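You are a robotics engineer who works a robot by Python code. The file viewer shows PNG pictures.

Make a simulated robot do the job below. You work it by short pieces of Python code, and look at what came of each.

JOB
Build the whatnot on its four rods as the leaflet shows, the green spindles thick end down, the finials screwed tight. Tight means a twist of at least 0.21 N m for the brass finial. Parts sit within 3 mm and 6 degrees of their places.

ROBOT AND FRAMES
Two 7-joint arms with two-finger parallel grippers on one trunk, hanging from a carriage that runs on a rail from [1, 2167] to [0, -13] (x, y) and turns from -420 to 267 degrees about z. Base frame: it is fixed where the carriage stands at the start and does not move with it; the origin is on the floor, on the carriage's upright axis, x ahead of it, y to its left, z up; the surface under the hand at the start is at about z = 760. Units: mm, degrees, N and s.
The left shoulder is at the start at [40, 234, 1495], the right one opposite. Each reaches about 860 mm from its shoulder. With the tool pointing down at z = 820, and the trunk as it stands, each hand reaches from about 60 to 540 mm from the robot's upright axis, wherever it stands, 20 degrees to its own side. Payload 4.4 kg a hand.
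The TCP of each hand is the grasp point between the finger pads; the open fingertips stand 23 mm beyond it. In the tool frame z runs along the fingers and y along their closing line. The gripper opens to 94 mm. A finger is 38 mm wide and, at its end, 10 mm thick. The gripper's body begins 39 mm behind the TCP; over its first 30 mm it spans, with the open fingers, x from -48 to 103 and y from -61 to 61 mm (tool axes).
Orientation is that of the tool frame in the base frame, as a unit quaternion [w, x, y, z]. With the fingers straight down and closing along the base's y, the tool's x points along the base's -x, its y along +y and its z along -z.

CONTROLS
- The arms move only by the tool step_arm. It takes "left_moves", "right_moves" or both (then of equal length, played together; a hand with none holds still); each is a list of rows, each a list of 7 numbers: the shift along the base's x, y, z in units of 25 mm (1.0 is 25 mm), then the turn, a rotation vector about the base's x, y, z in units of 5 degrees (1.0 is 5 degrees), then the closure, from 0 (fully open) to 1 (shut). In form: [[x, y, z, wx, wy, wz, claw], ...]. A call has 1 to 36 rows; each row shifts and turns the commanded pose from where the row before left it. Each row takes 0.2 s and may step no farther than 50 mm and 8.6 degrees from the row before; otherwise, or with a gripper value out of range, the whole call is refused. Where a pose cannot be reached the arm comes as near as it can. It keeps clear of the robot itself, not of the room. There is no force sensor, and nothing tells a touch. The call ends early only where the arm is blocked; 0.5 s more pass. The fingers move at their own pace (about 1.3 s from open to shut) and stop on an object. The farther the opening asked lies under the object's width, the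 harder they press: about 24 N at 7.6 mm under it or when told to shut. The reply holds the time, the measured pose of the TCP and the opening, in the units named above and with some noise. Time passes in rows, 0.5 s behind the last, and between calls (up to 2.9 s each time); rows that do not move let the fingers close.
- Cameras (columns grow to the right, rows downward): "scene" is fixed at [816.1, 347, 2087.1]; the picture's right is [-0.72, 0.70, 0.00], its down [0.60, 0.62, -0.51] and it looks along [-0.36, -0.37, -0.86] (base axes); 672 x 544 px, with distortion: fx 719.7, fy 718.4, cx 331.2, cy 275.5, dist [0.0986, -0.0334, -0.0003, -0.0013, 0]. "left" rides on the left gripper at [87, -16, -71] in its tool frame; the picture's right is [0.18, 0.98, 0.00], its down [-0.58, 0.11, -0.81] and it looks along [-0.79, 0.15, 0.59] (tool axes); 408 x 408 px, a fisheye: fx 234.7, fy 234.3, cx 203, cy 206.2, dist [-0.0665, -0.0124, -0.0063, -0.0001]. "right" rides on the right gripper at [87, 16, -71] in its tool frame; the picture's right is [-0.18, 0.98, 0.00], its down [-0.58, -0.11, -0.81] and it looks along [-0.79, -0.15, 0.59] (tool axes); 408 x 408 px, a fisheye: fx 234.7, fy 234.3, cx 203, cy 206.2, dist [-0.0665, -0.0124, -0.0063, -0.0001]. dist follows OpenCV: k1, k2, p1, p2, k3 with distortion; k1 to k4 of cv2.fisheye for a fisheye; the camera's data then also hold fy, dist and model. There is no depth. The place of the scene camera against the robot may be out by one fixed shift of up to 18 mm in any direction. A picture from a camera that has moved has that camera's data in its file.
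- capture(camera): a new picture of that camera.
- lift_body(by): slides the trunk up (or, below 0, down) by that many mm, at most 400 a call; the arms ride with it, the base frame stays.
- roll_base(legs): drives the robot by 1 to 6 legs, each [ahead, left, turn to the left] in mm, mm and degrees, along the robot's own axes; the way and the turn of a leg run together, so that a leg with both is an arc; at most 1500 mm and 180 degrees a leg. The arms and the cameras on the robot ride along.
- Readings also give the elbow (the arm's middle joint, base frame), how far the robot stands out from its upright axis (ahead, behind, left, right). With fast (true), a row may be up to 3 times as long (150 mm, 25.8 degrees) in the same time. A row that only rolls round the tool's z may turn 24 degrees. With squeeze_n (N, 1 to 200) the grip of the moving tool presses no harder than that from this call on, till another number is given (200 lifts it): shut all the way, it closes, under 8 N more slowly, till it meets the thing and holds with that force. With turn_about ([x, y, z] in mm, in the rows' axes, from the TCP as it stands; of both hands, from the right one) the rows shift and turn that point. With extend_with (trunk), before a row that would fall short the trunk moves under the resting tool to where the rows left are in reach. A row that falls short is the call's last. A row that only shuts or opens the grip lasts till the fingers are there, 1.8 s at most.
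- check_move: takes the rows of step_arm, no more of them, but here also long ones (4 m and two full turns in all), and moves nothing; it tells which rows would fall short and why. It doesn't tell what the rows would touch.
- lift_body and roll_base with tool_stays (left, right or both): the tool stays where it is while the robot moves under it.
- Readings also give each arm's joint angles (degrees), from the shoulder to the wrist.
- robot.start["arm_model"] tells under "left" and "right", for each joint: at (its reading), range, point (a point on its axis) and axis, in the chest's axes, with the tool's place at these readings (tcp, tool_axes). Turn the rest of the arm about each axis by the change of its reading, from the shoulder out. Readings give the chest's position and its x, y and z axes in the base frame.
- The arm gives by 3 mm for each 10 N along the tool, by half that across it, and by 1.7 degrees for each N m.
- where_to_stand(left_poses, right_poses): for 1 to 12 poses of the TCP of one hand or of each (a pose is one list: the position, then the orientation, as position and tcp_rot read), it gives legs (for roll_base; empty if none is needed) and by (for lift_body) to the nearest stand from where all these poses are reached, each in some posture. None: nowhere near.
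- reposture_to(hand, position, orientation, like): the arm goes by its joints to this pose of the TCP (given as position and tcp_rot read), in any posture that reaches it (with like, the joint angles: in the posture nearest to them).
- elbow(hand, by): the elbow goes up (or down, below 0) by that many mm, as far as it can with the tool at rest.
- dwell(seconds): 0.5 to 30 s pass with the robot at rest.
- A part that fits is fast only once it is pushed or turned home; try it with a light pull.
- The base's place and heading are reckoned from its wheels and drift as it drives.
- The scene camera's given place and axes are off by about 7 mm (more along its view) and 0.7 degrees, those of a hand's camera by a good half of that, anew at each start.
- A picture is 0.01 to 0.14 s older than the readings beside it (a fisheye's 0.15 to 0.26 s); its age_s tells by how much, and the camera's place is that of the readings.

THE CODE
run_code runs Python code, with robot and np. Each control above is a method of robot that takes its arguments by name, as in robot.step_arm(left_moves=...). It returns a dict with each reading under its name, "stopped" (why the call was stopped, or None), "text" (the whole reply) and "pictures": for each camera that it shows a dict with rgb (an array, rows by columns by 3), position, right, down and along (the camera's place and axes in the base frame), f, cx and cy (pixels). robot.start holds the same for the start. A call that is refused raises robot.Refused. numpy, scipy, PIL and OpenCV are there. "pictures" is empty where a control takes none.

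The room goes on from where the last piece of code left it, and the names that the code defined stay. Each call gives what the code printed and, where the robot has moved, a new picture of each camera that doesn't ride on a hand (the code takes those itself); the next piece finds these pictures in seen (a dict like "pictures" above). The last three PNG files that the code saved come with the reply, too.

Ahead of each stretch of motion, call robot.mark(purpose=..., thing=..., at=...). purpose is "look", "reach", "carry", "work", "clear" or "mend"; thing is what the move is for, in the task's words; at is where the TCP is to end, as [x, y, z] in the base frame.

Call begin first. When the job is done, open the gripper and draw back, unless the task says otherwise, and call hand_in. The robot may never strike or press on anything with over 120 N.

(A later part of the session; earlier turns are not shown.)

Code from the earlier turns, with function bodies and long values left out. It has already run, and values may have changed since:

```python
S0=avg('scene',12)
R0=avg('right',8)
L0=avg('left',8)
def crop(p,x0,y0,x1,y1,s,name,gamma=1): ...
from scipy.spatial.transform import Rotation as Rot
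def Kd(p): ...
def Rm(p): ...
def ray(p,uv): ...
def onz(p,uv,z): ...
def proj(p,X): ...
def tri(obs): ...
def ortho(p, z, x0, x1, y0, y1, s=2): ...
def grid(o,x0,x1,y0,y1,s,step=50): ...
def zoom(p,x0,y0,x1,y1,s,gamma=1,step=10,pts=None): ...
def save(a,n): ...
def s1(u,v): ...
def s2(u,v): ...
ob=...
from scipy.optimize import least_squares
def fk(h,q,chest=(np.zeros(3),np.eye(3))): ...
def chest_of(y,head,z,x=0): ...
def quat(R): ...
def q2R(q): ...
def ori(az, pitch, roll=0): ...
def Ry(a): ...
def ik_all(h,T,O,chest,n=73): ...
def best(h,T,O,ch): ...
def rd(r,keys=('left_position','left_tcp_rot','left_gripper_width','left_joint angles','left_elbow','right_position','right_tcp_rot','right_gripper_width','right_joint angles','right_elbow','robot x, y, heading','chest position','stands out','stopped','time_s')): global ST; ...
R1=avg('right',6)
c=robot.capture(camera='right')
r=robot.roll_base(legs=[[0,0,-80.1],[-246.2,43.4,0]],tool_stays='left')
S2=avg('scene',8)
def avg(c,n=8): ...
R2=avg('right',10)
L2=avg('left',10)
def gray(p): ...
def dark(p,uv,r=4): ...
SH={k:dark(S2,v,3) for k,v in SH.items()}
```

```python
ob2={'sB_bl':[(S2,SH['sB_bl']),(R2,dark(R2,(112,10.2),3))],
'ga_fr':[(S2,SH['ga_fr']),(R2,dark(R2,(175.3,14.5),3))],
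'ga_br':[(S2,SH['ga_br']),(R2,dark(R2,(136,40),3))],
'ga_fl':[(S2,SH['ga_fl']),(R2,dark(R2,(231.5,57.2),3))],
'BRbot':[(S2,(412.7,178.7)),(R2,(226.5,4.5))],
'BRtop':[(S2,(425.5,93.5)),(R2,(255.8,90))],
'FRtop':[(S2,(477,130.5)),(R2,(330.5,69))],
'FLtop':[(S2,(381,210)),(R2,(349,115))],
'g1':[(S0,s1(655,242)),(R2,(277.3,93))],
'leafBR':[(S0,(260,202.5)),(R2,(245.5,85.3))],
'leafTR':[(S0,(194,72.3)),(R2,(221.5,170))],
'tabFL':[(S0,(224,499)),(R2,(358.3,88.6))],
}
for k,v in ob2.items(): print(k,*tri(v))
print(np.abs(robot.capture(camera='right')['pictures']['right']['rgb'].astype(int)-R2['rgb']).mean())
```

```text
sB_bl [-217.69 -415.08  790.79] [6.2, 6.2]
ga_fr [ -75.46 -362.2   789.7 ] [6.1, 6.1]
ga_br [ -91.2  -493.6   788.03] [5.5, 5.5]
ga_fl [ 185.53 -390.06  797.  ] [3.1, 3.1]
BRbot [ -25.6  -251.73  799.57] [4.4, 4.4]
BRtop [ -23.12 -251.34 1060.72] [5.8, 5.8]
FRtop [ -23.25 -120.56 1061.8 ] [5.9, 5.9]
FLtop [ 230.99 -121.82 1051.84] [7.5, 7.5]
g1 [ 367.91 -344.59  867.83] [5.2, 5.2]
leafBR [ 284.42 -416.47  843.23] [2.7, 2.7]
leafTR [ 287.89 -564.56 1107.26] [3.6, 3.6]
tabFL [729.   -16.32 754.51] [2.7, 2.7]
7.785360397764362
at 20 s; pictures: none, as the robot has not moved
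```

```python
def chest_now(z=None):
    c=np.array(ST['chest position'],float); 
    if z: c[2]=z
    return c,np.array(ST['chest axes']).T
print(chest_now())
def best(h,T,O,ch):
    r=ik_all(h,T,O,ch,37)
    if r is None: return -99,None,None
    Q,E,m=r; m=np.where(E[:,0]<-470,-50,m); m=np.where(np.abs(Q[:,4])>100,-40,m); i=np.argmax(m); return m[i],Q[i],E[i]
azs=(-40,-55,-70,-85,-100,-115,-130,-145); print(azs)
for zc in (1260,1300,1340,1380):
    ch=chest_now(zc); print(zc)
    for nm,T in [('FL',[232,-125,1160]),('FR',[-30,-125,1160]),('BL',[232,-256,1160]),('BR',[-30,-256,1160]),('BRb',[-30,-256,890]),('g1',[367,-345,862]),('g2',[465,-329,862]),('g4',[633,-330,862])]:
        print('  ',nm,[int(best('left',T,ori(az,33,180),ch)[0]) for az in azs])
crop(S2,200,150,460,420,5,'s.png',0.7)
save(zoom(avg('right',10),330,100,408,220,9,0.7),'r.png')
```

```text
(array([  -0.4,  251. , 1495.1]), array([[ 0.21,  0.98, -0.  ],
       [-0.98,  0.21,  0.  ],
       [ 0.  ,  0.  ,  1.  ]]))
(-40, -55, -70, -85, -100, -115, -130, -145)
1260
   FL [7, 1, -2, -5, -4, -2, 2, 8]
   FR [1, 6, 9, 15, 13, 10, 10, 12]
   BL [19, 24, 21, 19, 19, 22, 27, 33]
   BR [4, 10, 15, 22, 28, 32, 33, 36]
   BRb [5, 11, 17, 23, 28, 32, 35, 37]
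   g1 [39, 49, 57, 61, 63, 63, 61, 49]
   g2 [47, 59, 66, 67, 68, 61, 50, 31]
   g4 [48, 51, 49, 42, 26, -99, -99, -99]
1300
   FL [7, 2, -2, -4, -3, -1, 3, 9]
   FR [0, 4, 7, 14, 13, 11, 10, 12]
   BL [18, 23, 21, 19, 20, 22, 27, 34]
   BR [3, 9, 15, 22, 28, 32, 33, 37]
   BRb [4, 10, 16, 22, 27, 31, 34, 35]
   g1 [42, 50, 55, 58, 60, 58, 53, 39]
   g2 [50, 58, 62, 65, 61, 53, 39, -99]
   g4 [38, 41, 39, 29, -99, -99, -99, -99]
1340
   FL [9, 3, 0, -2, -1, 0, 5, 10]
   FR [0, 3, 6, 13, 15, 12, 12, 14]
   BL [17, 22, 23, 21, 21, 24, 29, 35]
   BR [3, 8, 15, 21, 28, 33, 35, 38]
   BRb [1, 8, 15, 21, 26, 30, 32, 33]
   g1 [41, 47, 51, 54, 56, 53, 42, 19]
   g2 [50, 55, 58, 58, 52, 42, 21, -99]
   g4 [17, 25, 20, -99, -99, -99, -99, -99]
1380
   FL [11, 6, 2, 0, 1, 3, 7, 13]
   FR [0, 3, 8, 13, 17, 15, 14, 16]
   BL [16, 21, 25, 23, 23, 26, 31, 37]
   BR [4, 8, 14, 21, 28, 33, 37, 39]
   BRb [-5, 5, 12, 19, 24, 28, 30, 31]
   g1 [35, 42, 47, 50, 50, 41, 24, -99]
   g2 [41, 48, 50, 47, 40, 24, -99, -99]
   g4 [-99, -99, -99, -99, -99, -99, -99, -99]
at 20 s; pictures: s.png, r.png
```

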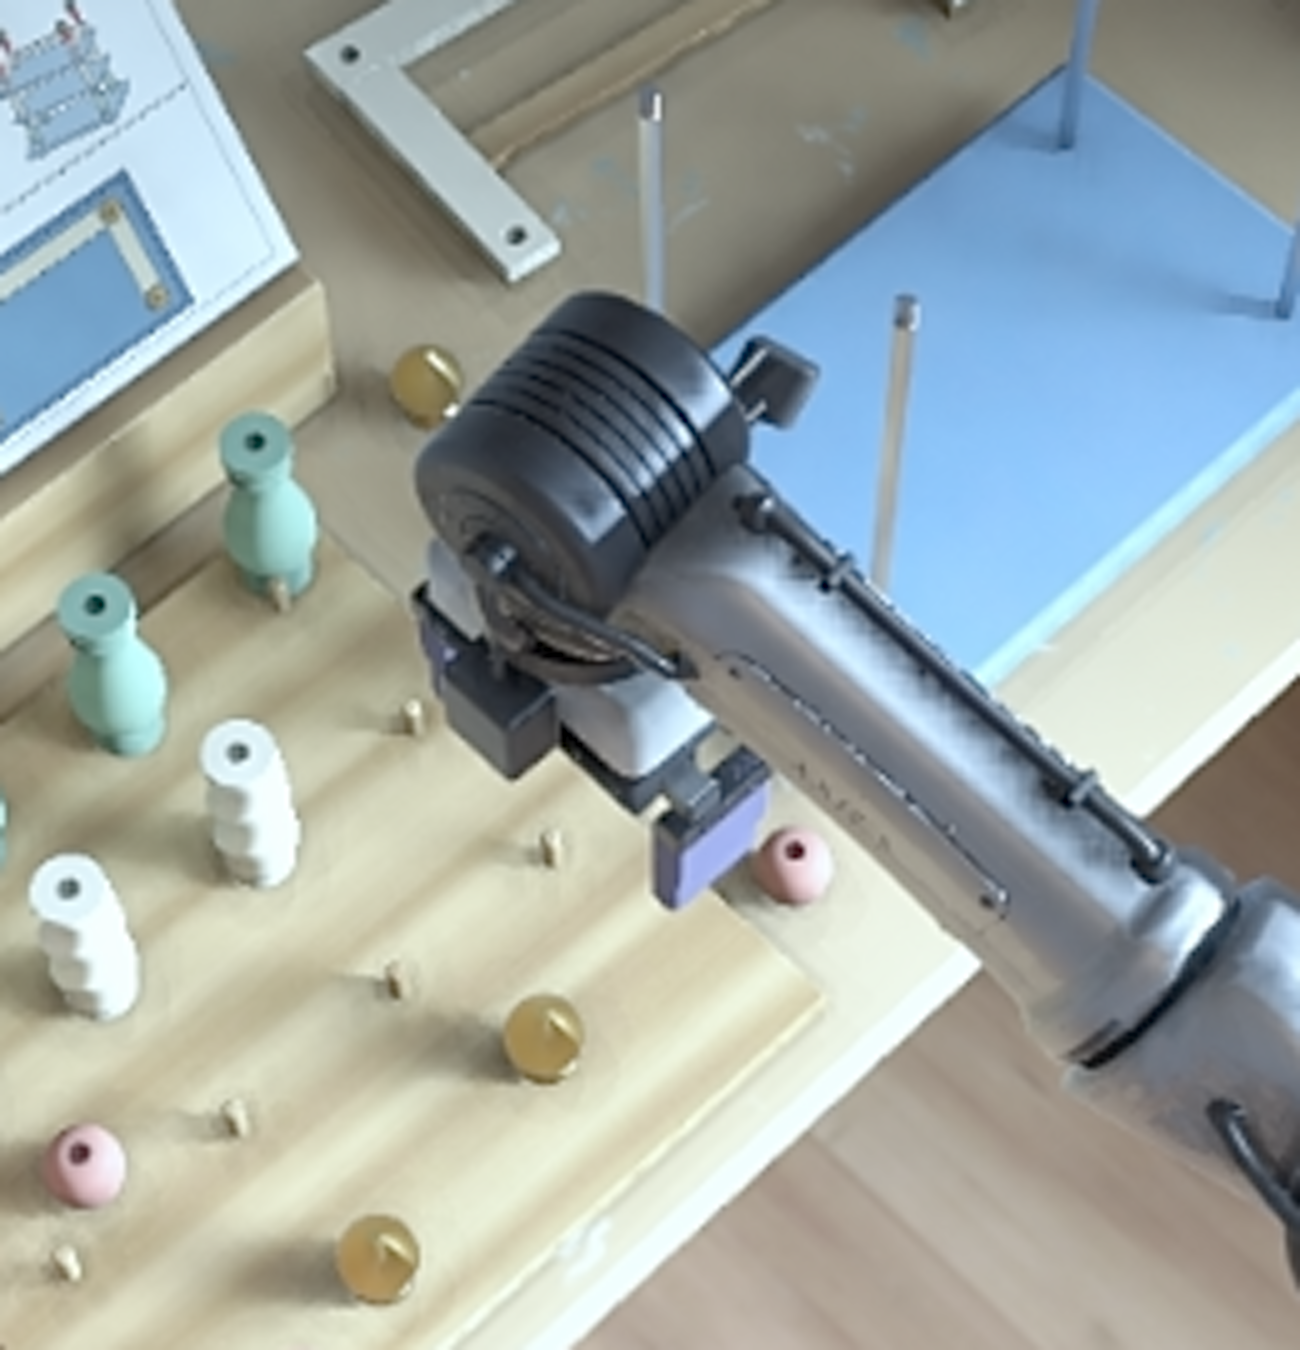

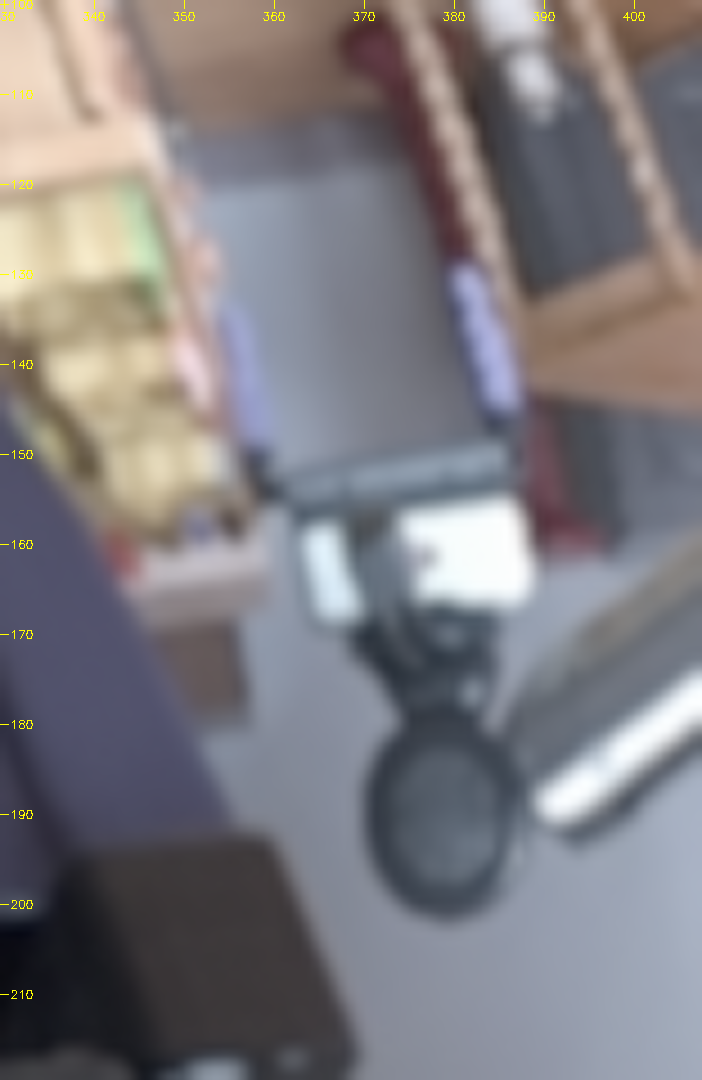

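```python
from scipy.spatial.transform import Slerp
def pose(h): return np.array(ST[h+'_position'],float), q2R(ST[h+'_tcp_rot'])
CMD={h:[*pose(h),0.0] for h in ('left','right')}
def cl(w): return float(np.clip(1-w/94.,0,1))
def W(p,R=None,c=None,v=42,b=0,w=7.5): return dict(p=np.array(p,float),R=R,c=c,v=v,b=b,w=w)
def plan(h,wps,start=None,nmin=0):
    p0,R0_,c0=start or CMD[h]
    P=[p0];Rs=[R0_];C=[c0]
    for w in wps:
        P.append(w['p']);Rs.append(Rs[-1] if w['R'] is None else w['R']);C.append(C[-1] if w['c'] is None else w['c'])
    P=np.array(P);n=len(wps); sl=Slerp(np.arange(n+1),Rot.from_matrix(np.array(Rs)))
    u=np.linspace(0,n,n*200+1); X=np.c_[[np.interp(u,np.arange(n+1),P[:,k]) for k in range(3)]].T
    for i in range(1,n):
        b=wps[i-1]['b']
        if b>0:
            l0=np.linalg.norm(P[i]-P[i-1]);l1=np.linalg.norm(P[i+1]-P[i]); f0=min(.5,b/max(l0,1e-6));f1=min(.5,b/max(l1,1e-6))
            A=P[i]+f0*(P[i-1]-P[i]);B=P[i]+f1*(P[i+1]-P[i]); m=(u>=i-f0)&(u<=i+f1)
            t=np.where(u[m]<i,.5*(u[m]-i+f0)/f0,.5+.5*(u[m]-i)/f1)[:,None]; X[m]=(1-t)**2*A+2*t*(1-t)*P[i]+t*t*B
    RR=sl(u); seg=np.minimum((u[1:]-1e-9).astype(int),n-1)
    ds=np.maximum(np.linalg.norm(np.diff(X,axis=0),axis=1)/np.array([w['v'] for w in wps])[seg],np.degrees((RR[1:]*RR[:-1].inv()).magnitude())/np.array([w['w'] for w in wps])[seg])+1e-7
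    s=np.r_[0,np.cumsum(ds)]; N=max(1,int(np.ceil(s[-1]+(1.0 if s[-1]>1 else 0))),nmin)
    vel=np.ones(N)
    if N>2: vel[0]=vel[-1]=.5
    uu=np.interp(np.cumsum(vel)/vel.sum()*s[-1],s,u); uu[-1]=n
    return [(np.array([np.interp(x,u,X[:,k]) for k in range(3)]),sl(x).as_matrix(),float(np.interp(x,np.arange(n+1),C))) for x in uu]
def rows(h,tr,start=None):
    p,R,c=start or CMD[h]; o=[]
    for p1,R1_,c1 in tr:
        o.append([*map(float,(p1-p)/25),*map(float,np.degrees(Rot.from_matrix(R1_@R.T).as_rotvec())/5),float(np.clip(c1,0,1))]); p,R=p1,R1_
    return o
def err(h):
    p,R=pose(h); return p-CMD[h][0],np.degrees(Rot.from_matrix(R@CMD[h][1].T).as_rotvec())
def run(left=None,right=None,quiet=False,**kw):
    global ST
    T={h:list(t) for h,t in (('left',left),('right',right)) if t}
    N=max(len(t) for t in T.values())
    for h in T: T[h]+= [T[h][-1]]*(N-len(T[h]))
    for i in range(0,N,36):
        r=robot.step_arm(**{h+'_moves':rows(h,t[i:i+36]) for h,t in T.items()},**kw); ST=r
        for h,t in T.items(): CMD[h]=list(t[min(i+35,N-1)])
        if r['stopped']: print('STOPPED',r['text']); break
    if not quiet:
        for h in T: print(h,N,'rows',r[h+'_position'],'err',*err(h),'w',r[h+'_gripper_width'],'q',r[h+'_joint angles'],'el',r[h+'_elbow'],'chest',r['chest position'][2],'t',r['time_s'])
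    return r
def chk(h,tr): print('check:',robot.check_move(**{h+'_moves':rows(h,tr[:36])})['text'])
def boxpts(lo,hi,st=6):
    g=np.meshgrid(*[np.linspace(a,b,max(2,int((b-a)/st)+2)) for a,b in zip(lo,hi)]); Pn=np.c_[g[0].ravel(),g[1].ravel(),g[2].ravel()]
    return Pn[(np.isclose(Pn,lo)|np.isclose(Pn,hi)).any(1)]
def hand_pts(h,w):
    s=-1 if h=='left' else 1
    d={'fing':np.vstack([boxpts((-19,w/2,-39),(19,w/2+14,0)),boxpts((-19,-w/2-14,-39),(19,-w/2,0)),boxpts((-19,w/2,0),(19,w/2+10,23)),boxpts((-19,-w/2-10,0),(19,-w/2,23))]),
       'rail':boxpts((-19,-51,-53),(19,51,-39)),'palm':boxpts((-24,-48,-92),(24,48,-53)),'box':boxpts((-48,-22,-90),(-22,22,-48))}
    A=np.array([[-.18*s,.98,0],[-.58,-.11*s,-.81],[-.79,-.15*s,.59]]); c=np.array([87,16*s,-71])
    d['cam']=np.vstack([boxpts((-16,-16,-30),(16,16,2))@A+c]+[boxpts((-8,-10,-8),(8,10,8),16)+np.array([100,18*s,-88])*(1-t)+np.array([28,0,-112])*t for t in np.linspace(0,1,8)])
    th=np.linspace(0,2*np.pi,24); d['wrist']=np.vstack([np.c_[r*np.cos(th),r*np.sin(th),np.full(24,z)] for z,r in [(-95,36),(-110,36),(-125,45),(-140,52),(-162,56),(-185,52),(-205,35)]])
    return d
OB={}
def cyl(x,y,r,z1,z0=755): return ('c',x,y,r,z0,z1)
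def box(x0,x1,y0,y1,z1,z0=700): return ('b',np.array([x0,y0,z0]),np.array([x1,y1,z1]))
def sdf(o,X):
    if o[0]=='c': q=np.c_[np.hypot(X[:,0]-o[1],X[:,1]-o[2])-o[3],np.maximum(X[:,2]-o[5],o[4]-X[:,2])]
    else: q=np.maximum(o[1]-X,X-o[2])
    return np.linalg.norm(np.maximum(q,0),axis=1)+np.minimum(q.max(1),0)
def clear(h,tr,skip=(),thr=15,wid=None,extra=None):
    out={}
    tr=list(tr); full=[]
    for a,b in zip(tr[:-1],tr[1:]):
        for t in (0,.33,.66): full.append((a[0]*(1-t)+b[0]*t,(Rot.from_rotvec(t*Rot.from_matrix(b[1]@a[1].T).as_rotvec())*Rot.from_matrix(a[1])).as_matrix(),a[2]))
    full.append(tr[-1]); cache={}
    for i,(p,R,c) in enumerate(full):
        w=round(max(94*(1-c),wid or 0))
        if w not in cache: cache[w]=hand_pts(h,w); cache[w].update(extra or {})
        for k,Pn in cache[w].items():
            X=Pn@R.T+p
            for n,o in OB.items():
                if n in skip or (n,k) in skip: continue
                d=sdf(o,X).min()
                if d<thr and d<out.get((n,k),(1e9,))[0]: out[(n,k)]=(round(float(d),1),i//3)
    print('clear:',out)
for k,(x,y) in dict(g1=(367,-345),g2=(465,-329),g3=(549,-329),g4=(633,-330)).items(): OB[k]=cyl(x,y,19,868)
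for k,(x,y,z) in dict(w1=(312,-190,852),w2=(466,-243,863),w3=(549,-243,863),w4=(632,-244,863)).items(): OB[k]=cyl(x,y,17,z)
for k,(x,y,z) in dict(b1=(310,-91,792),b2=(603,-183,802),b3=(603,-58,802),b4=(668,-195,802),f1=(260,-368,805),f2=(442,-98,815),f3=(548,-76,815),f4=(709,-108,805)).items(): OB[k]=cyl(x,y,16,z)
for k,(x,y) in dict(FL=(234,-125),FR=(-28,-125),BL=(234,-256),BR=(-28,-256)).items(): OB[k]=cyl(x,y,4,1058)
OB['base']=box(-72,277,-295,-88,800); OB['board']=box(338,670,-368,-41,772); OB['table']=box(-535,730,-640,-15,759); OB['stand']=box(283,715,-620,-398,846)
for i in range(6): OB[f'leaf{i}']=box(283,700,-620,-415-25*i,846+44*(i+1))
OB['wall']=box(-900,-550,-900,900,2500); OB['wallb']=box(-900,900,-900,-650,2500)
PIT=33
def grasp_pose(xy,ztop,az,pit=PIT,below=10,off=8):
    R=ori(az,pit,180); return np.array([xy[0],xy[1],ztop-below])-off*R[:,2],R
for k,top in [('g1',867),('g2',867),('g3',867),('g4',867)]:
    for az in (-105,-100,-80,-72,-65):
        p,R=grasp_pose(OB[k][1:3],top,az); print(k,az,end=' '); clear('left',[(p,R,cl(62))],skip=[(k,'fing'),(k,'rail')],thr=22)
```

```text
g1 -105 clear: {('g2', 'rail'): (21.2, 0)}
g1 -100 clear: {}
g1 -80 clear: {('w1', 'cam'): (-1.1, 0)}
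g1 -72 clear: {('w1', 'cam'): (-1.3, 0), ('base', 'cam'): (13.3, 0)}
g1 -65 clear: {('w1', 'cam'): (7.0, 0), ('base', 'cam'): (4.4, 0)}
g2 -105 clear: {('g3', 'fing'): (17.1, 0), ('w2', 'fing'): (18.3, 0), ('g3', 'rail'): (20.0, 0), ('w2', 'rail'): (12.3, 0), ('w2', 'palm'): (7.4, 0), ('w3', 'palm'): (20.0, 0), ('w2', 'cam'): (5.2, 0)}
g2 -100 clear: {('g3', 'fing'): (18.7, 0), ('w2', 'rail'): (13.0, 0), ('w2', 'palm'): (8.0, 0), ('w3', 'palm'): (20.1, 0), ('w2', 'cam'): (4.4, 0), ('w2', 'wrist'): (21.4, 0)}
g2 -80 clear: {('g3', 'fing'): (21.7, 0), ('w2', 'fing'): (21.2, 0), ('w2', 'rail'): (12.8, 0), ('w2', 'palm'): (7.9, 0), ('w2', 'cam'): (12.0, 0), ('w2', 'wrist'): (21.5, 0)}
g2 -72 clear: {('g3', 'fing'): (20.0, 0), ('w2', 'fing'): (15.3, 0), ('w2', 'rail'): (11.1, 0), ('w2', 'palm'): (7.1, 0)}
g2 -65 clear: {('g3', 'fing'): (18.3, 0), ('w2', 'fing'): (11.4, 0), ('w2', 'rail'): (9.3, 0), ('w2', 'palm'): (7.1, 0)}
g3 -105 clear: {('g2', 'fing'): (21.2, 0), ('g4', 'fing'): (17.4, 0), ('w3', 'fing'): (17.8, 0), ('g4', 'rail'): (20.7, 0), ('w3', 'rail'): (12.2, 0), ('w3', 'palm'): (7.4, 0), ('w4', 'palm'): (19.2, 0), ('w3', 'cam'): (5.4, 0), ('b2', 'cam'): (10.2, 0)}
g3 -100 clear: {('g2', 'fing'): (21.7, 0), ('g4', 'fing'): (18.9, 0), ('w3', 'fing'): (21.8, 0), ('w3', 'rail'): (12.9, 0), ('w3', 'palm'): (7.9, 0), ('w4', 'palm'): (19.2, 0), ('w3', 'cam'): (4.4, 0), ('b2', 'cam'): (20.8, 0), ('w3', 'wrist'): (21.4, 0)}
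g3 -80 clear: {('g2', 'fing'): (18.7, 0), ('g4', 'fing'): (21.9, 0), ('w3', 'fing'): (21.8, 0), ('w3', 'rail'): (12.9, 0), ('w2', 'palm'): (19.6, 0), ('w3', 'palm'): (7.9, 0), ('w2', 'cam'): (17.1, 0), ('w3', 'cam'): (11.3, 0), ('w3', 'wrist'): (21.4, 0)}
g3 -72 clear: {('g2', 'fing'): (15.9, 0), ('g4', 'fing'): (19.8, 0), ('w3', 'fing'): (15.8, 0), ('g2', 'rail'): (16.9, 0), ('w3', 'rail'): (11.4, 0), ('w2', 'palm'): (20.5, 0), ('w3', 'palm'): (7.1, 0), ('w2', 'cam'): (1.5, 0), ('w3', 'cam'): (21.3, 0)}
g3 -65 clear: {('g2', 'fing'): (12.1, 0), ('g4', 'fing'): (18.2, 0), ('w3', 'fing'): (11.8, 0), ('g2', 'rail'): (9.1, 0), ('w3', 'rail'): (9.4, 0), ('g2', 'palm'): (20.3, 0), ('w3', 'palm'): (7.1, 0), ('w2', 'cam'): (-12.7, 0)}
g4 -105 clear: {('g3', 'fing'): (21.4, 0), ('w4', 'fing'): (17.3, 0), ('w4', 'rail'): (12.0, 0), ('w4', 'palm'): (7.3, 0), ('w4', 'cam'): (5.6, 0), ('b2', 'cam'): (13.3, 0), ('b4', 'cam'): (-2.4, 0)}
g4 -100 clear: {('g3', 'fing'): (21.6, 0), ('w4', 'fing'): (21.2, 0), ('w4', 'rail'): (12.8, 0), ('w4', 'palm'): (7.9, 0), ('w4', 'cam'): (4.5, 0), ('b2', 'cam'): (3.1, 0), ('b4', 'cam'): (1.7, 0), ('w4', 'wrist'): (21.5, 0)}
g4 -80 clear: {('g3', 'fing'): (18.6, 0), ('w4', 'rail'): (13.0, 0), ('w3', 'palm'): (20.5, 0), ('w4', 'palm'): (8.0, 0), ('w3', 'cam'): (17.7, 0), ('w4', 'cam'): (10.6, 0), ('b2', 'cam'): (-2.4, 0), ('w4', 'wrist'): (21.4, 0)}
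g4 -72 clear: {('g3', 'fing'): (15.6, 0), ('w4', 'fing'): (16.2, 0), ('g3', 'rail'): (16.1, 0), ('w4', 'rail'): (11.6, 0), ('w3', 'palm'): (21.3, 0), ('w4', 'palm'): (7.1, 0), ('w3', 'cam'): (2.1, 0), ('w4', 'cam'): (20.4, 0), ('b2', 'cam'): (9.3, 0)}
g4 -65 clear: {('g3', 'fing'): (11.7, 0), ('w4', 'fing'): (12.2, 0), ('g3', 'rail'): (8.4, 0), ('w4', 'rail'): (9.5, 0), ('g3', 'palm'): (19.4, 0), ('w4', 'palm'): (7.1, 0), ('w3', 'cam'): (-12.4, 0)}
at 20 s; pictures: none, as the robot has not moved
```

```python
PIT=35
pg,Rg=grasp_pose((367,-345),867,-100,PIT,8,8); print(pg)
pre=pg+np.array([5,28,72])
tr=plan('left',[W(pre+[0,0,190],Rg,cl(66))]); clear('left',tr,thr=40); chk('left',tr)
robot.mark(purpose='reach',thing='first green spindle',at=list(pre))
run(left=tr)
L3=avg('left',6); S3=avg('scene',8)
r=robot.lift_body(by=-190); rd(r)
for h in CMD: CMD[h][0]=CMD[h][0]+[0,0,-190]
CMD['right'][:2]=pose('right')
print(err('left'))
L4=avg('left',8); R4=avg('right',10); S4=avg('scene',8)
save(zoom(L4,0,0,408,260,3,step=20),'l.png'); save(zoom(R4,0,0,408,260,3,0.8,step=20),'r.png'); save(zoom(S4,120,170,420,470,4,0.7,step=20),'s.png')
```

```text
[ 368.14 -338.55  863.59]
clear: {}
check: every row is in reach
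left 16 rows [371.2, -310.8, 1125.9] err [-1.94 -0.25  0.31] [ 0.1  -0.32  0.1 ] w 70.1 q [25.9, 33.2, -33.4, 88.9, 34.5, -39.9, 7.4] el [457.2, 140.4, 1217.3] chest 1495.1 t 23.8
left_position=[371.2, -308.9, 937.0]; left_tcp_rot=[0.298, 0.681, 0.569, -0.352]; left_gripper_width=66.3; left_joint angles=[26.3, 33.7, -34.1, 89.2, 34.4, -39.8, 8.3]; left_elbow=[462.6, 139.9, 1027.2]; right_position=[-244.3, -188.5, 1041.0]; right_tcp_rot=[0.288, 0.272, 0.914, -0.083]; right_gripper_width=94.3; right_joint angles=[-3.0, 28.5, 17.1, 132.0, 58.2, -100.5, -26.2]; right_elbow=[-398.6, 112.0, 980.6]; robot x, y, heading=[3.6, 251.9, -77.9]; chest position=[-0.3, 251.5, 1304.5]; stands out=[671.0, 94.0, 511.0, 493.0]; stopped=None; time_s=26.7
(array([-1.94,  1.65,  1.41]), array([ 0.02, -0.31, -0.08]))
at 27 s; pictures: scene, l.png, r.png, s.png
```

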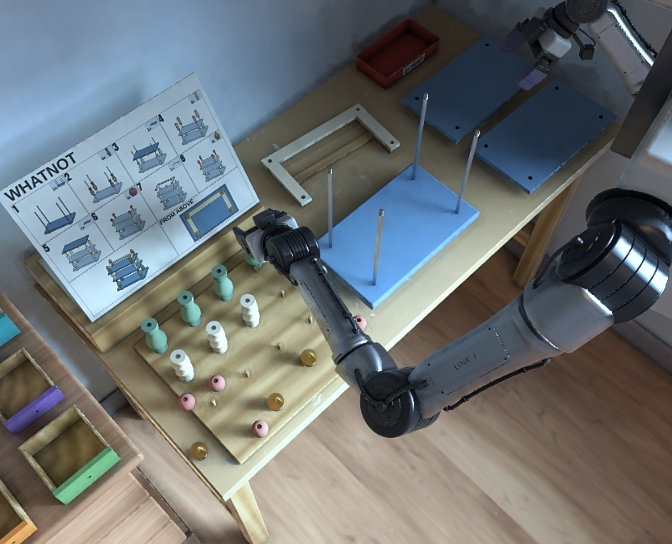

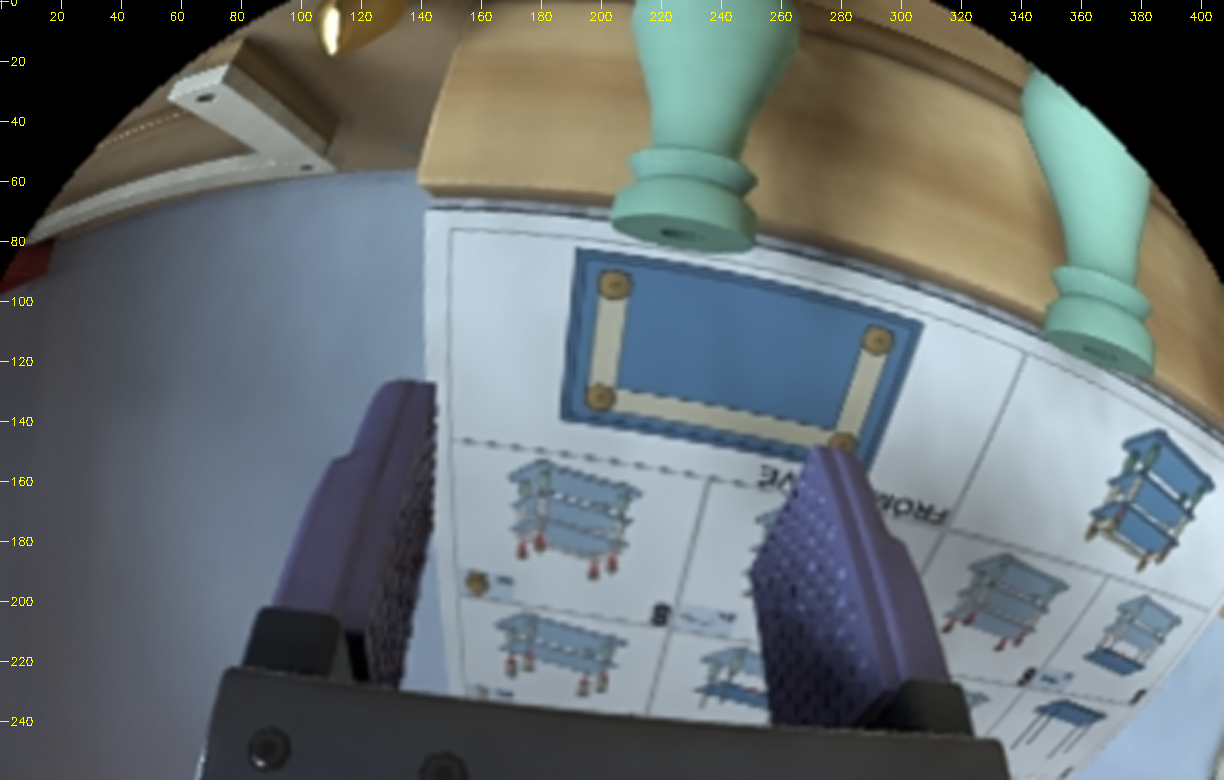

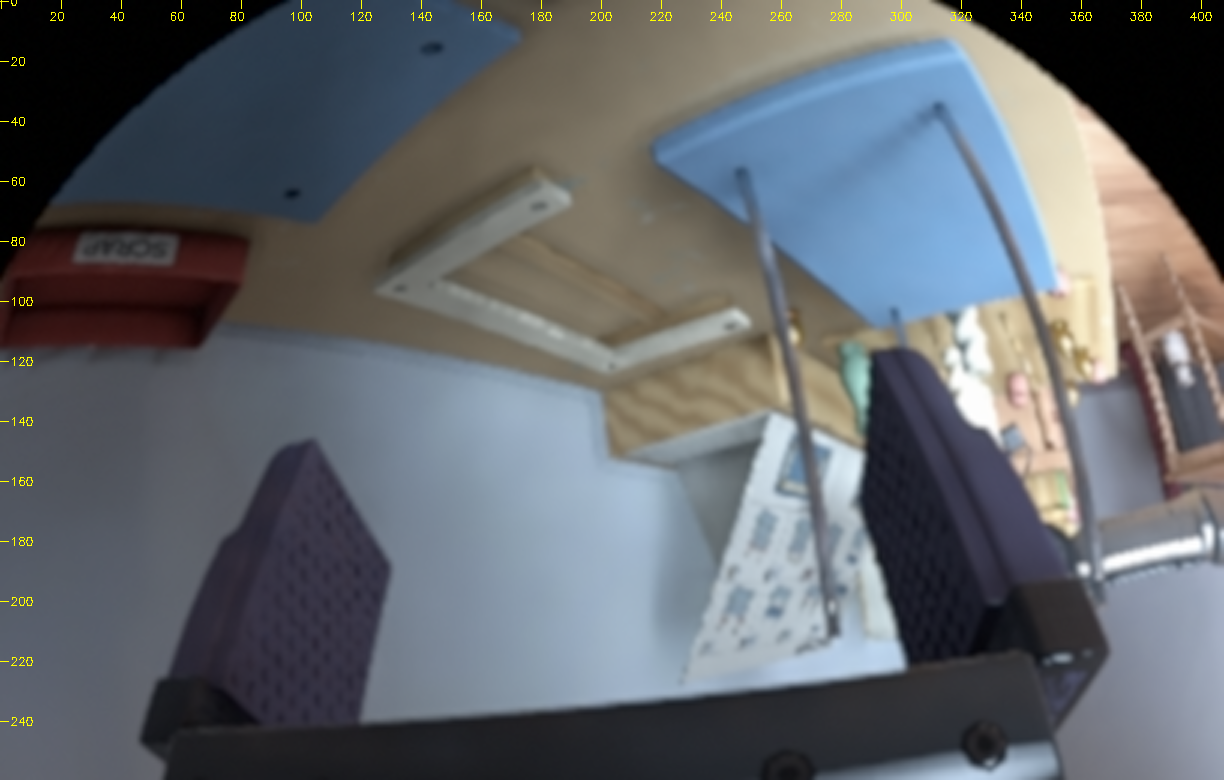

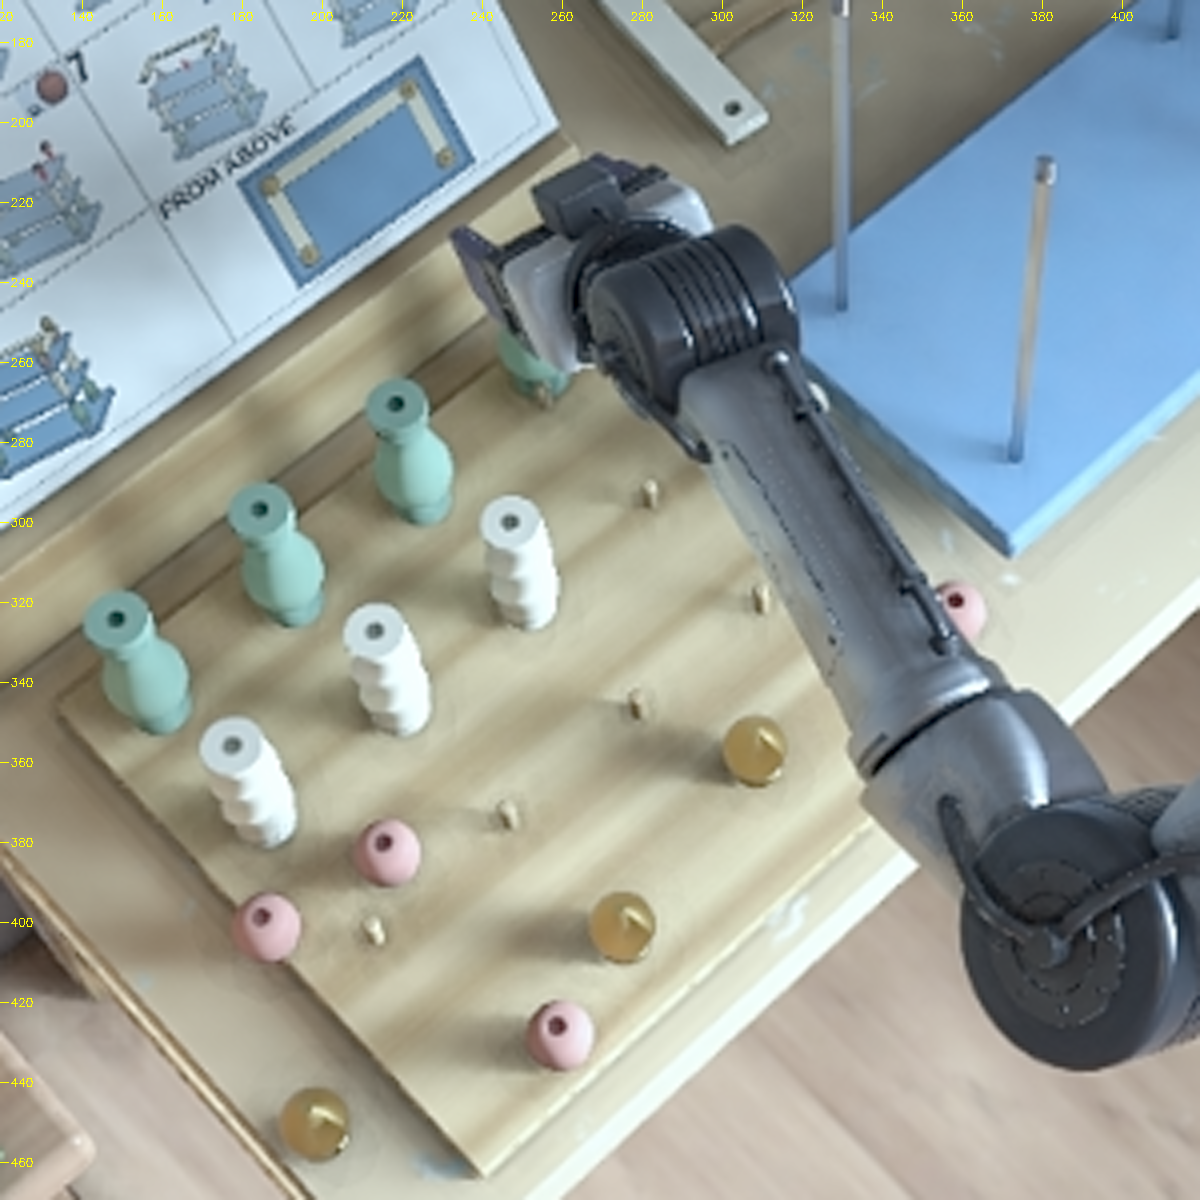

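```python
for p,c in [(S0,'scene'),(L0,'left'),(R0,'right'),(R1,'right')]: p['cam']=c
V={'S':S4,'L0':L0,'R0':R0,'R1':R1,'L2':L2,'R2':R2,'L3':L3,'L4':L4,'R4':R4}
GROUP={'L0':'A','R0':'A','R1':'A'}
save(zoom(L3,20,0,390,200,4,0.8,step=20),'l.png'); save(zoom(L4,40,0,400,165,4,0.8,step=10),'l4.png'); save(zoom(R4,80,0,380,230,5,0.7,step=10),'r.png')
```

```text
at 27 s; pictures: l.png, l4.png, r.png
```

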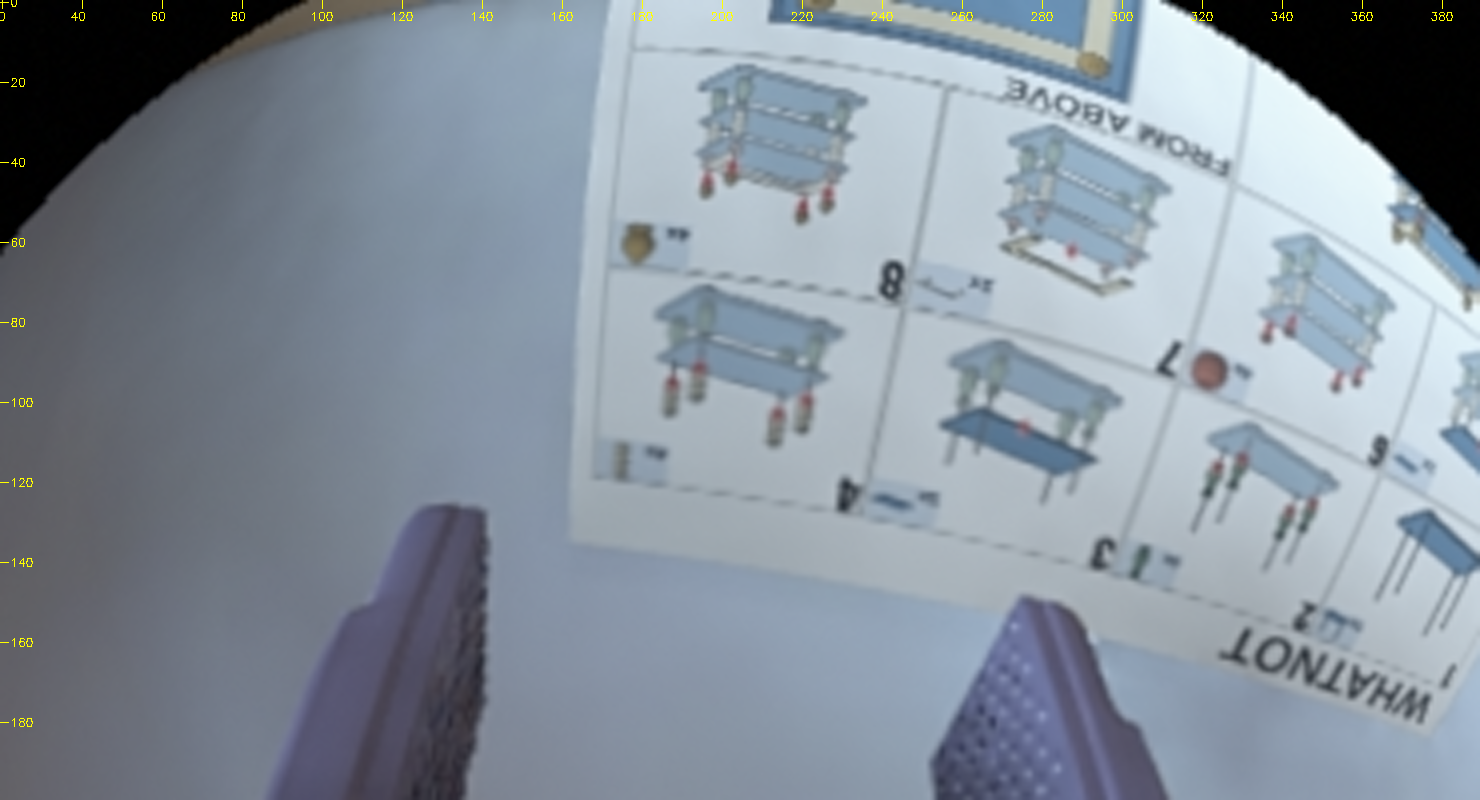

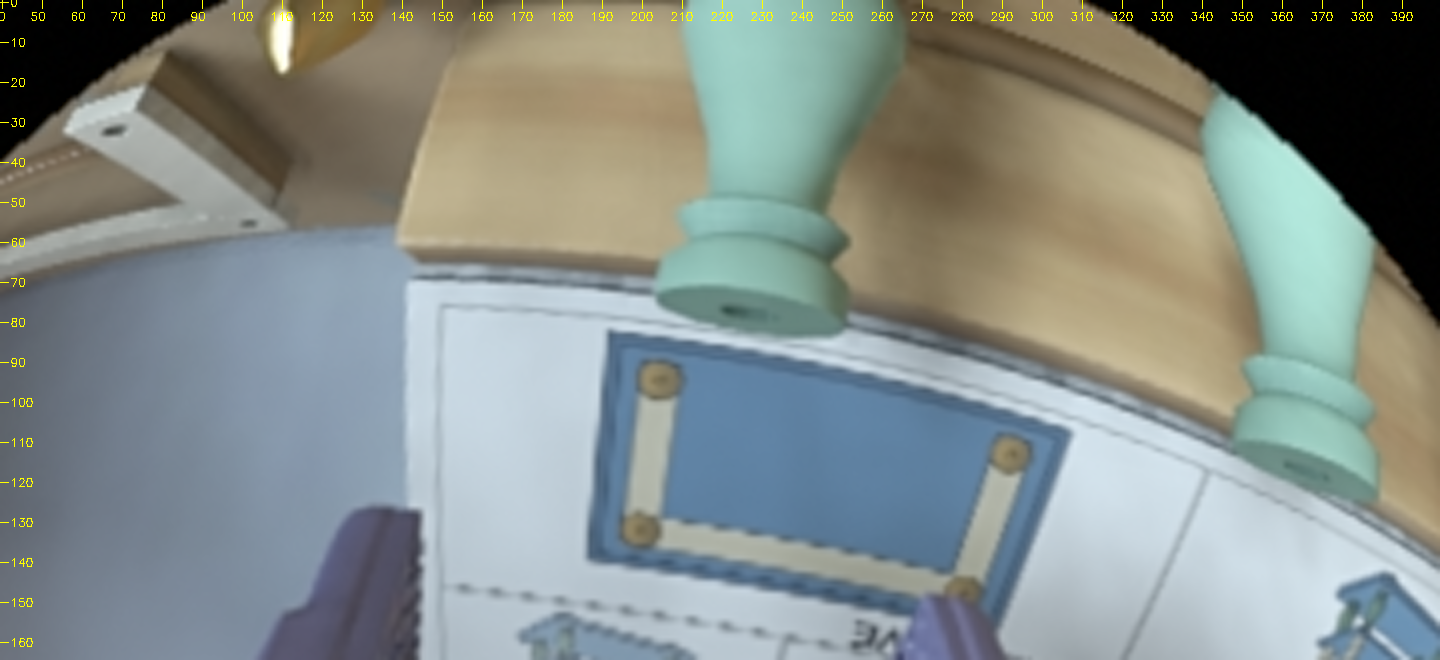

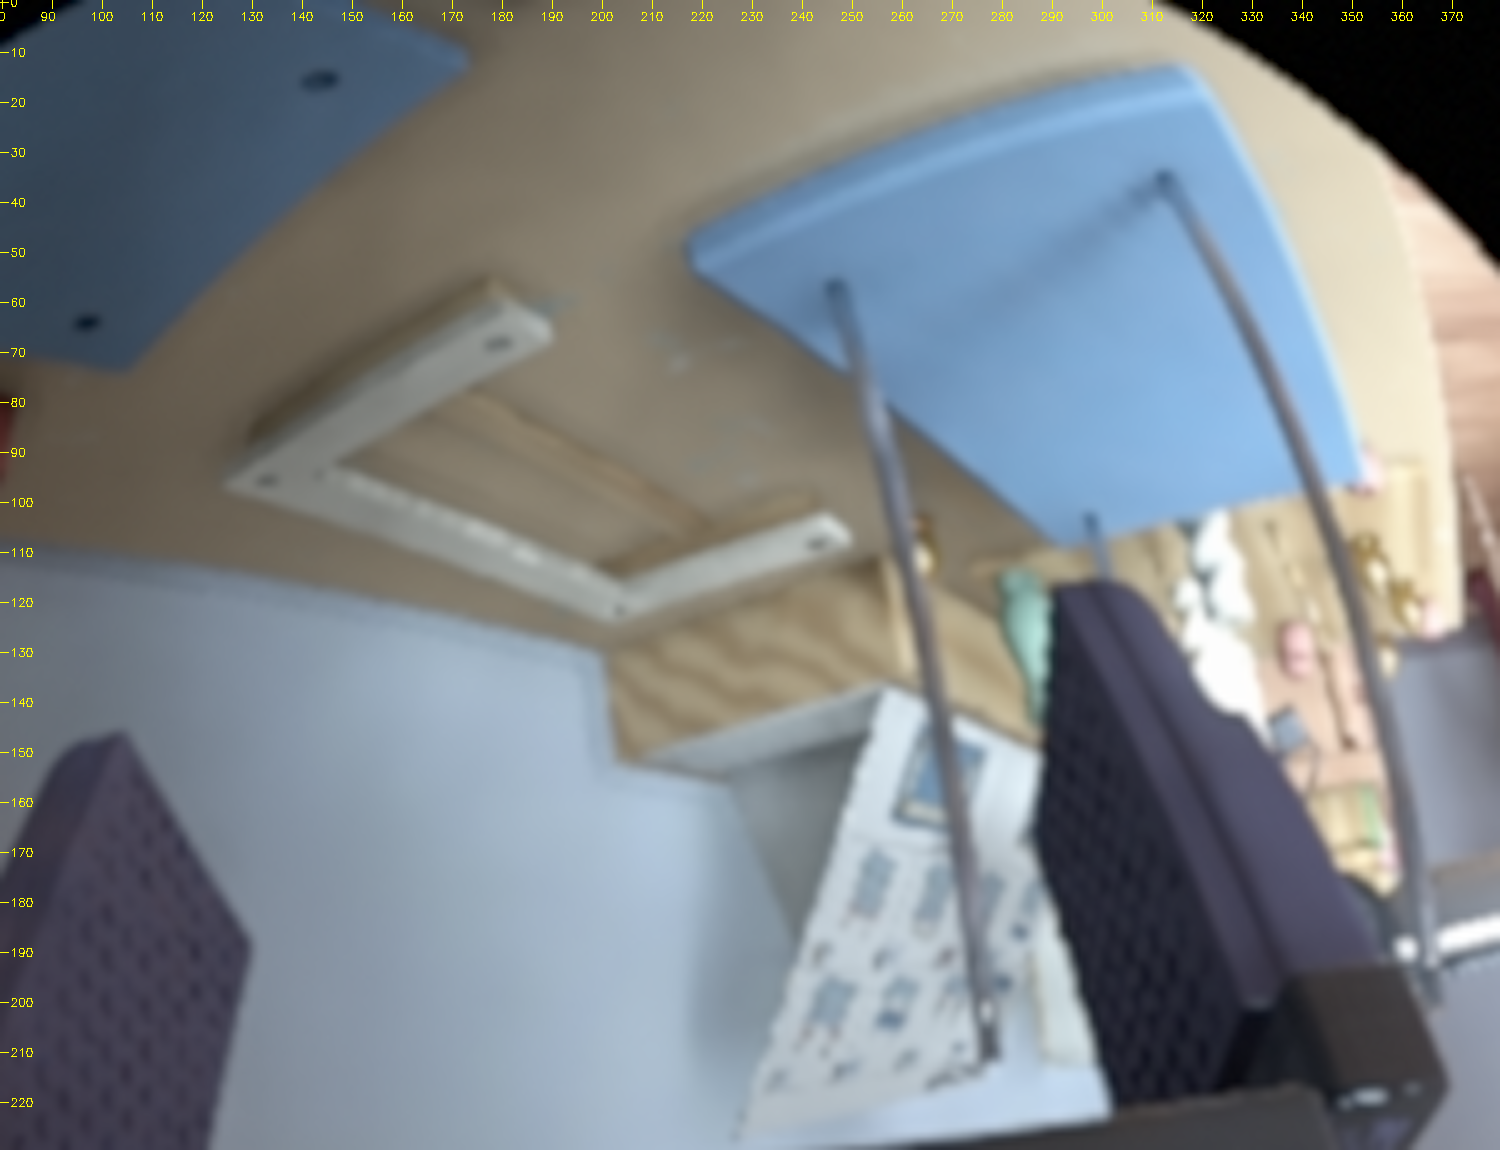

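```python
OBS=[]
def add(view,name,uv,s=0.5,r=None):
    if r: uv=dark(V[view],uv,r)
    OBS.append((view,name,np.array(uv,float),s))
V['S']=S4; V['S0']=S0; V['S2']=S2
for k,v in SH.items(): add('S2',k,v,0.3)
for k in ['g1','g2','g3','g4','w2','w3','w4','b1','b2','b3','b4']:
    for p,uv in ob[k]:
        nm={id(S0):'S0',id(R0):'R0',id(L0):'L0'}[id(p)]
        if k=='b4' and nm=='L0': add(nm,k,uv,1.0); continue
        add(nm,k,uv,0.4,r=4 if (k[0]!='b' and nm!='S0') else 3)
add('R0','w1',(323.8,50.3),0.4,4)
for k,uv in dict(lfTR=(221.6,192.1),lfBR=(230.9,209.1),lfTL=(187.1,216.1),lfBL=(196.9,233.1)).items(): add('S',k,uv,0.4)
for k,uv in dict(lfBR=(204.4,94.5),lfTR=(199.6,131.9),lfBL=(292,112.9)).items(): add('L4',k,uv,0.4)
for k,uv in dict(lfBR=(166.6,87.6),lfTR=(145.6,103.6),lfTL=(164.8,155),lfBL=(181.6,137.6)).items(): add('R0',k,uv,0.5)
add('L3','lfTL',(292.8,15.4)); add('L4','lfTL',(280.4,147.5),0.8)
add('L3','ic8',(179,60.3)); add('L4','ic8',(158.3,194),0.7); add('R0','ic8',(61.3,127.5),0.8)
add('L3','ic6',(321.8,91.9)); add('S','ic6',(132.6,191))
add('L3','leafTR',(161.7,135)); add('S0','leafTR',(194,72.3),0.8); add('R2','leafTR',(221.5,170),1); add('R4','leafTR',(227,227),1)
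add('L4','leafBR',(141.3,69.5),0.7); add('S','leafBR',(259.3,201.3),0.7); add('R0','leafBR',(166,41),0.8); add('R2','leafBR',(245.5,85.3),1); add('R4','leafBR',(256,137.3),1)
add('L4','g1',(227.2,77.6),0.5); add('L4','g2',(366,117),0.7)
add('L4','ga_fl',(68,32.2),0.5,4); add('L4','ga_bl',(101.7,55.2),0.5)
for k,uv in dict(sB_bl=(112,10.2),ga_fr=(175.3,14.5),ga_br=(136,40),ga_fl=(231.5,57.2)).items(): add('R2',k,uv,0.4,3)
for k,uv in dict(sB_bl=(97,64.2),ga_fr=(179.3,68.3),ga_br=(133,95.6),ga_fl=(243.3,108.2)).items(): add('R4',k,uv,0.4,4)
add('R4','sB_fl',(143.5,15.7),0.4,6); add('R4','ga_bl',(203.7,121.3),0.6)
# rods
for k,uv in dict(BRb=(412.7,178.5),FRb=(456.5,212.2),FLb=(373.5,284),BLb=(329.8,246.3),BRt=(425.5,94.3),FRt=(477.3,131),FLt=(381,210.5),BLt=(329.8,169)).items(): add('S',k,uv,0.7)
add('R4','BRb',(246.8,56.7),0.7);add('R4','FRb',(312.3,35.2),0.7);add('R4','BLb',(297.7,103),0.7);add('R4','BRt',(277.5,212),0.7);add('R4','FRt',(366.3,200.5),1)
add('R2','BRb',(226.3,4),0.8);add('R2','BLb',(279.5,51.3),0.7);add('R2','BRt',(255.8,89.5),1);add('R2','FRt',(330.3,68),1.2);add('R2','FLt',(349,115),1.5)
for k,uv in dict(g4=(108,39.3),g3=(123.7,13.5),w3=(163.3,17.8),w4=(144.3,41)).items(): add('R1',k,uv,0.5,3)
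# L2: same pose as L0 after the drive
for o in list(OBS):
    if o[0]=='L0' and o[1]!='b4':
        X=tri([(V[a[0]],a[2]) for a in OBS if a[1]==o[1] and a[0] in('L0','R0','S0')])[0]
        add('L2',o[1],o[2]+proj(L2,X)-proj(L0,X),0.4,4 if o[1][0]!='b' else 3)
CAL={c:np.zeros(6) for c in ('scene','left','right')}; GOFF={'A':np.zeros(3)}; PT={}; VOFF={}
def corr(p,cal=None,g=None,vo=None):
    d=CAL[p['cam']] if cal is None else cal
    M=Rm(p).T; q=dict(p); pos=p['position']+M@d[:3]; M=M@Rot.from_rotvec(np.radians(d[3:])).as_matrix()
    if vo is not None: pos=pos+vo[:3]; M=Rot.from_rotvec(np.radians(vo[3:])).as_matrix()@M
    if g is not None:
        G=Rot.from_euler('z',g[2],degrees=True).as_matrix(); pos=G@pos+[g[0],g[1],0]; M=G@M
    q['position']=pos; q['right'],q['down'],q['along']=M.T; return q
EXTRA=[]
def view(n): return corr(V[n],None,GOFF.get(GROUP.get(n)),VOFF.get(n))
def BA(show=True,thr=1.2):
    names=sorted({o[1] for o in OBS if sum(a[1]==o[1] for a in OBS)>=2 or o[1] in PT})
    obs=[o for o in OBS if o[1] in names]; vs=sorted({o[0] for o in obs}); hv=[v for v in vs if V[v]['cam']!='scene']; gs=sorted(GOFF)
    for n in names:
        if n not in PT: PT[n]=tri([(view(o[0]),o[2]) for o in obs if o[1]==n])[0]
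    x0=np.r_[np.concatenate([CAL[c] for c in CAL]),np.concatenate([GOFF[g] for g in gs]),np.concatenate([VOFF.get(v,np.zeros(6)) for v in hv]),np.concatenate([PT[n] for n in names])]
    byv={v:([names.index(o[1]) for o in obs if o[0]==v],np.array([o[2] for o in obs if o[0]==v]),np.array([o[3] for o in obs if o[0]==v])) for v in vs}
    def un(x):
        cal=dict(zip(CAL,x[:18].reshape(3,6))); i=18+3*len(gs); go=dict(zip(gs,x[18:i].reshape(-1,3))); j=i+6*len(hv)
        return cal,go,dict(zip(hv,x[i:j].reshape(-1,6))),x[j:].reshape(-1,3)
    def f(x,raw=False):
        cal,go,vo,X=un(x); r=[];rr={}
        for v,(ix,uv,s) in byv.items():
            e=proj(corr(V[v],cal[V[v]['cam']],go.get(GROUP.get(v)),vo.get(v)),X[ix])-uv; rr[v]=e; r.append((e/s[:,None]).ravel())
        if raw: return rr
        r+=[cal['scene']/[10,10,12,.6,.6,.6],cal['left']/[3,3,3,.35,.35,.35],cal['right']/[3,3,3,.35,.35,.35]]
        r+=[g/[2,3,.4] for g in go.values()]+[v/[.5,.5,.5,.1,.1,.1] for v in vo.values()]
        D=dict(zip(names,X))
        for e in EXTRA: r.append(np.atleast_1d(e(D,cal)))
        return np.concatenate(r)
    s=least_squares(f,x0,loss='soft_l1',f_scale=2.0,x_scale=1.0,max_nfev=25)
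    cal,go,vo,X=un(s.x); CAL.update(cal); GOFF.update(go); VOFF.update(vo); PT.update(dict(zip(names,X)))
    sd=np.sqrt(np.diag(np.linalg.pinv(s.jac.T@s.jac))); global SD; SD=dict(zip(names,un(sd)[3]))
    print('cost',round(s.cost,1),'n',len(s.fun),len(s.x)); 
    for c in CAL: print(c,CAL[c],'+-',un(sd)[0][c])
    print(GOFF)
    for v,e in f(s.x,True).items():
        bad=[(names[i],tuple(np.round(q,1).tolist())) for i,q in zip(byv[v][0],e) if np.hypot(*q)>thr]
        if bad: print(v,bad)
    if show:
        for n in names: print(n,PT[n],SD[n])
def rods_c(D,cal):
    r=[]
    for k in ('FL','FR','BL','BR'): r+=list((D[k+'t']-D[k+'b'])[:2]/0.7)
    for e in 'tb':
        z=np.array([D[k+e][2] for k in ('FL','FR','BL','BR')]); r+=list((z-z.mean())/0.3)
    a=D['FLt']-D['FRt'];b=D['BLt']-D['BRt'];c=D['FLt']-D['BLt']; r+=list((a-b)[:2]/0.2)+[a@c/np.linalg.norm(a)/0.2]
    r+=[(np.linalg.norm(D['ga_fl']-D['ga_fr'])-np.linalg.norm(a))/.3,(np.linalg.norm(D['ga_fl']-D['ga_bl'])-np.linalg.norm(c))/.3,(np.linalg.norm(D['ga_fr']-D['ga_br'])-np.linalg.norm(c))/.3]
    for grp in (['g1','g2','g3','g4'],['w2','w3','w4'],['ga_fl','ga_fr','ga_bl','ga_br'],['sB_bl','sB_fl']):
        z=np.array([D[k][2] for k in grp]); r+=list((z-z.mean())/0.3)
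    return np.array(r)
for k,X in dict(FLb=[234,-125,800],BLt=[234,-256,1058]).items(): PT[k]=np.array(X,float)
EXTRA=[rods_c]
import time; t=time.time(); BA(); print(time.time()-t)
```

```text
Traceback (most recent call last):
  File "code18", line 90, in <module>
    import time; t=time.time(); BA(); print(time.time()-t)
                                ~~^^
  File "code18", line 49, in BA
    obs=[o for o in OBS if o[1] in names]; vs=sorted({o[0] for o in obs}); hv=[v for v in vs if V[v]['cam']!='scene']; gs=sorted(GOFF)
                                                                                                ~~~~^^^^^^^
KeyError: 'cam'
at 27 s; pictures: none, as the robot has not moved
```

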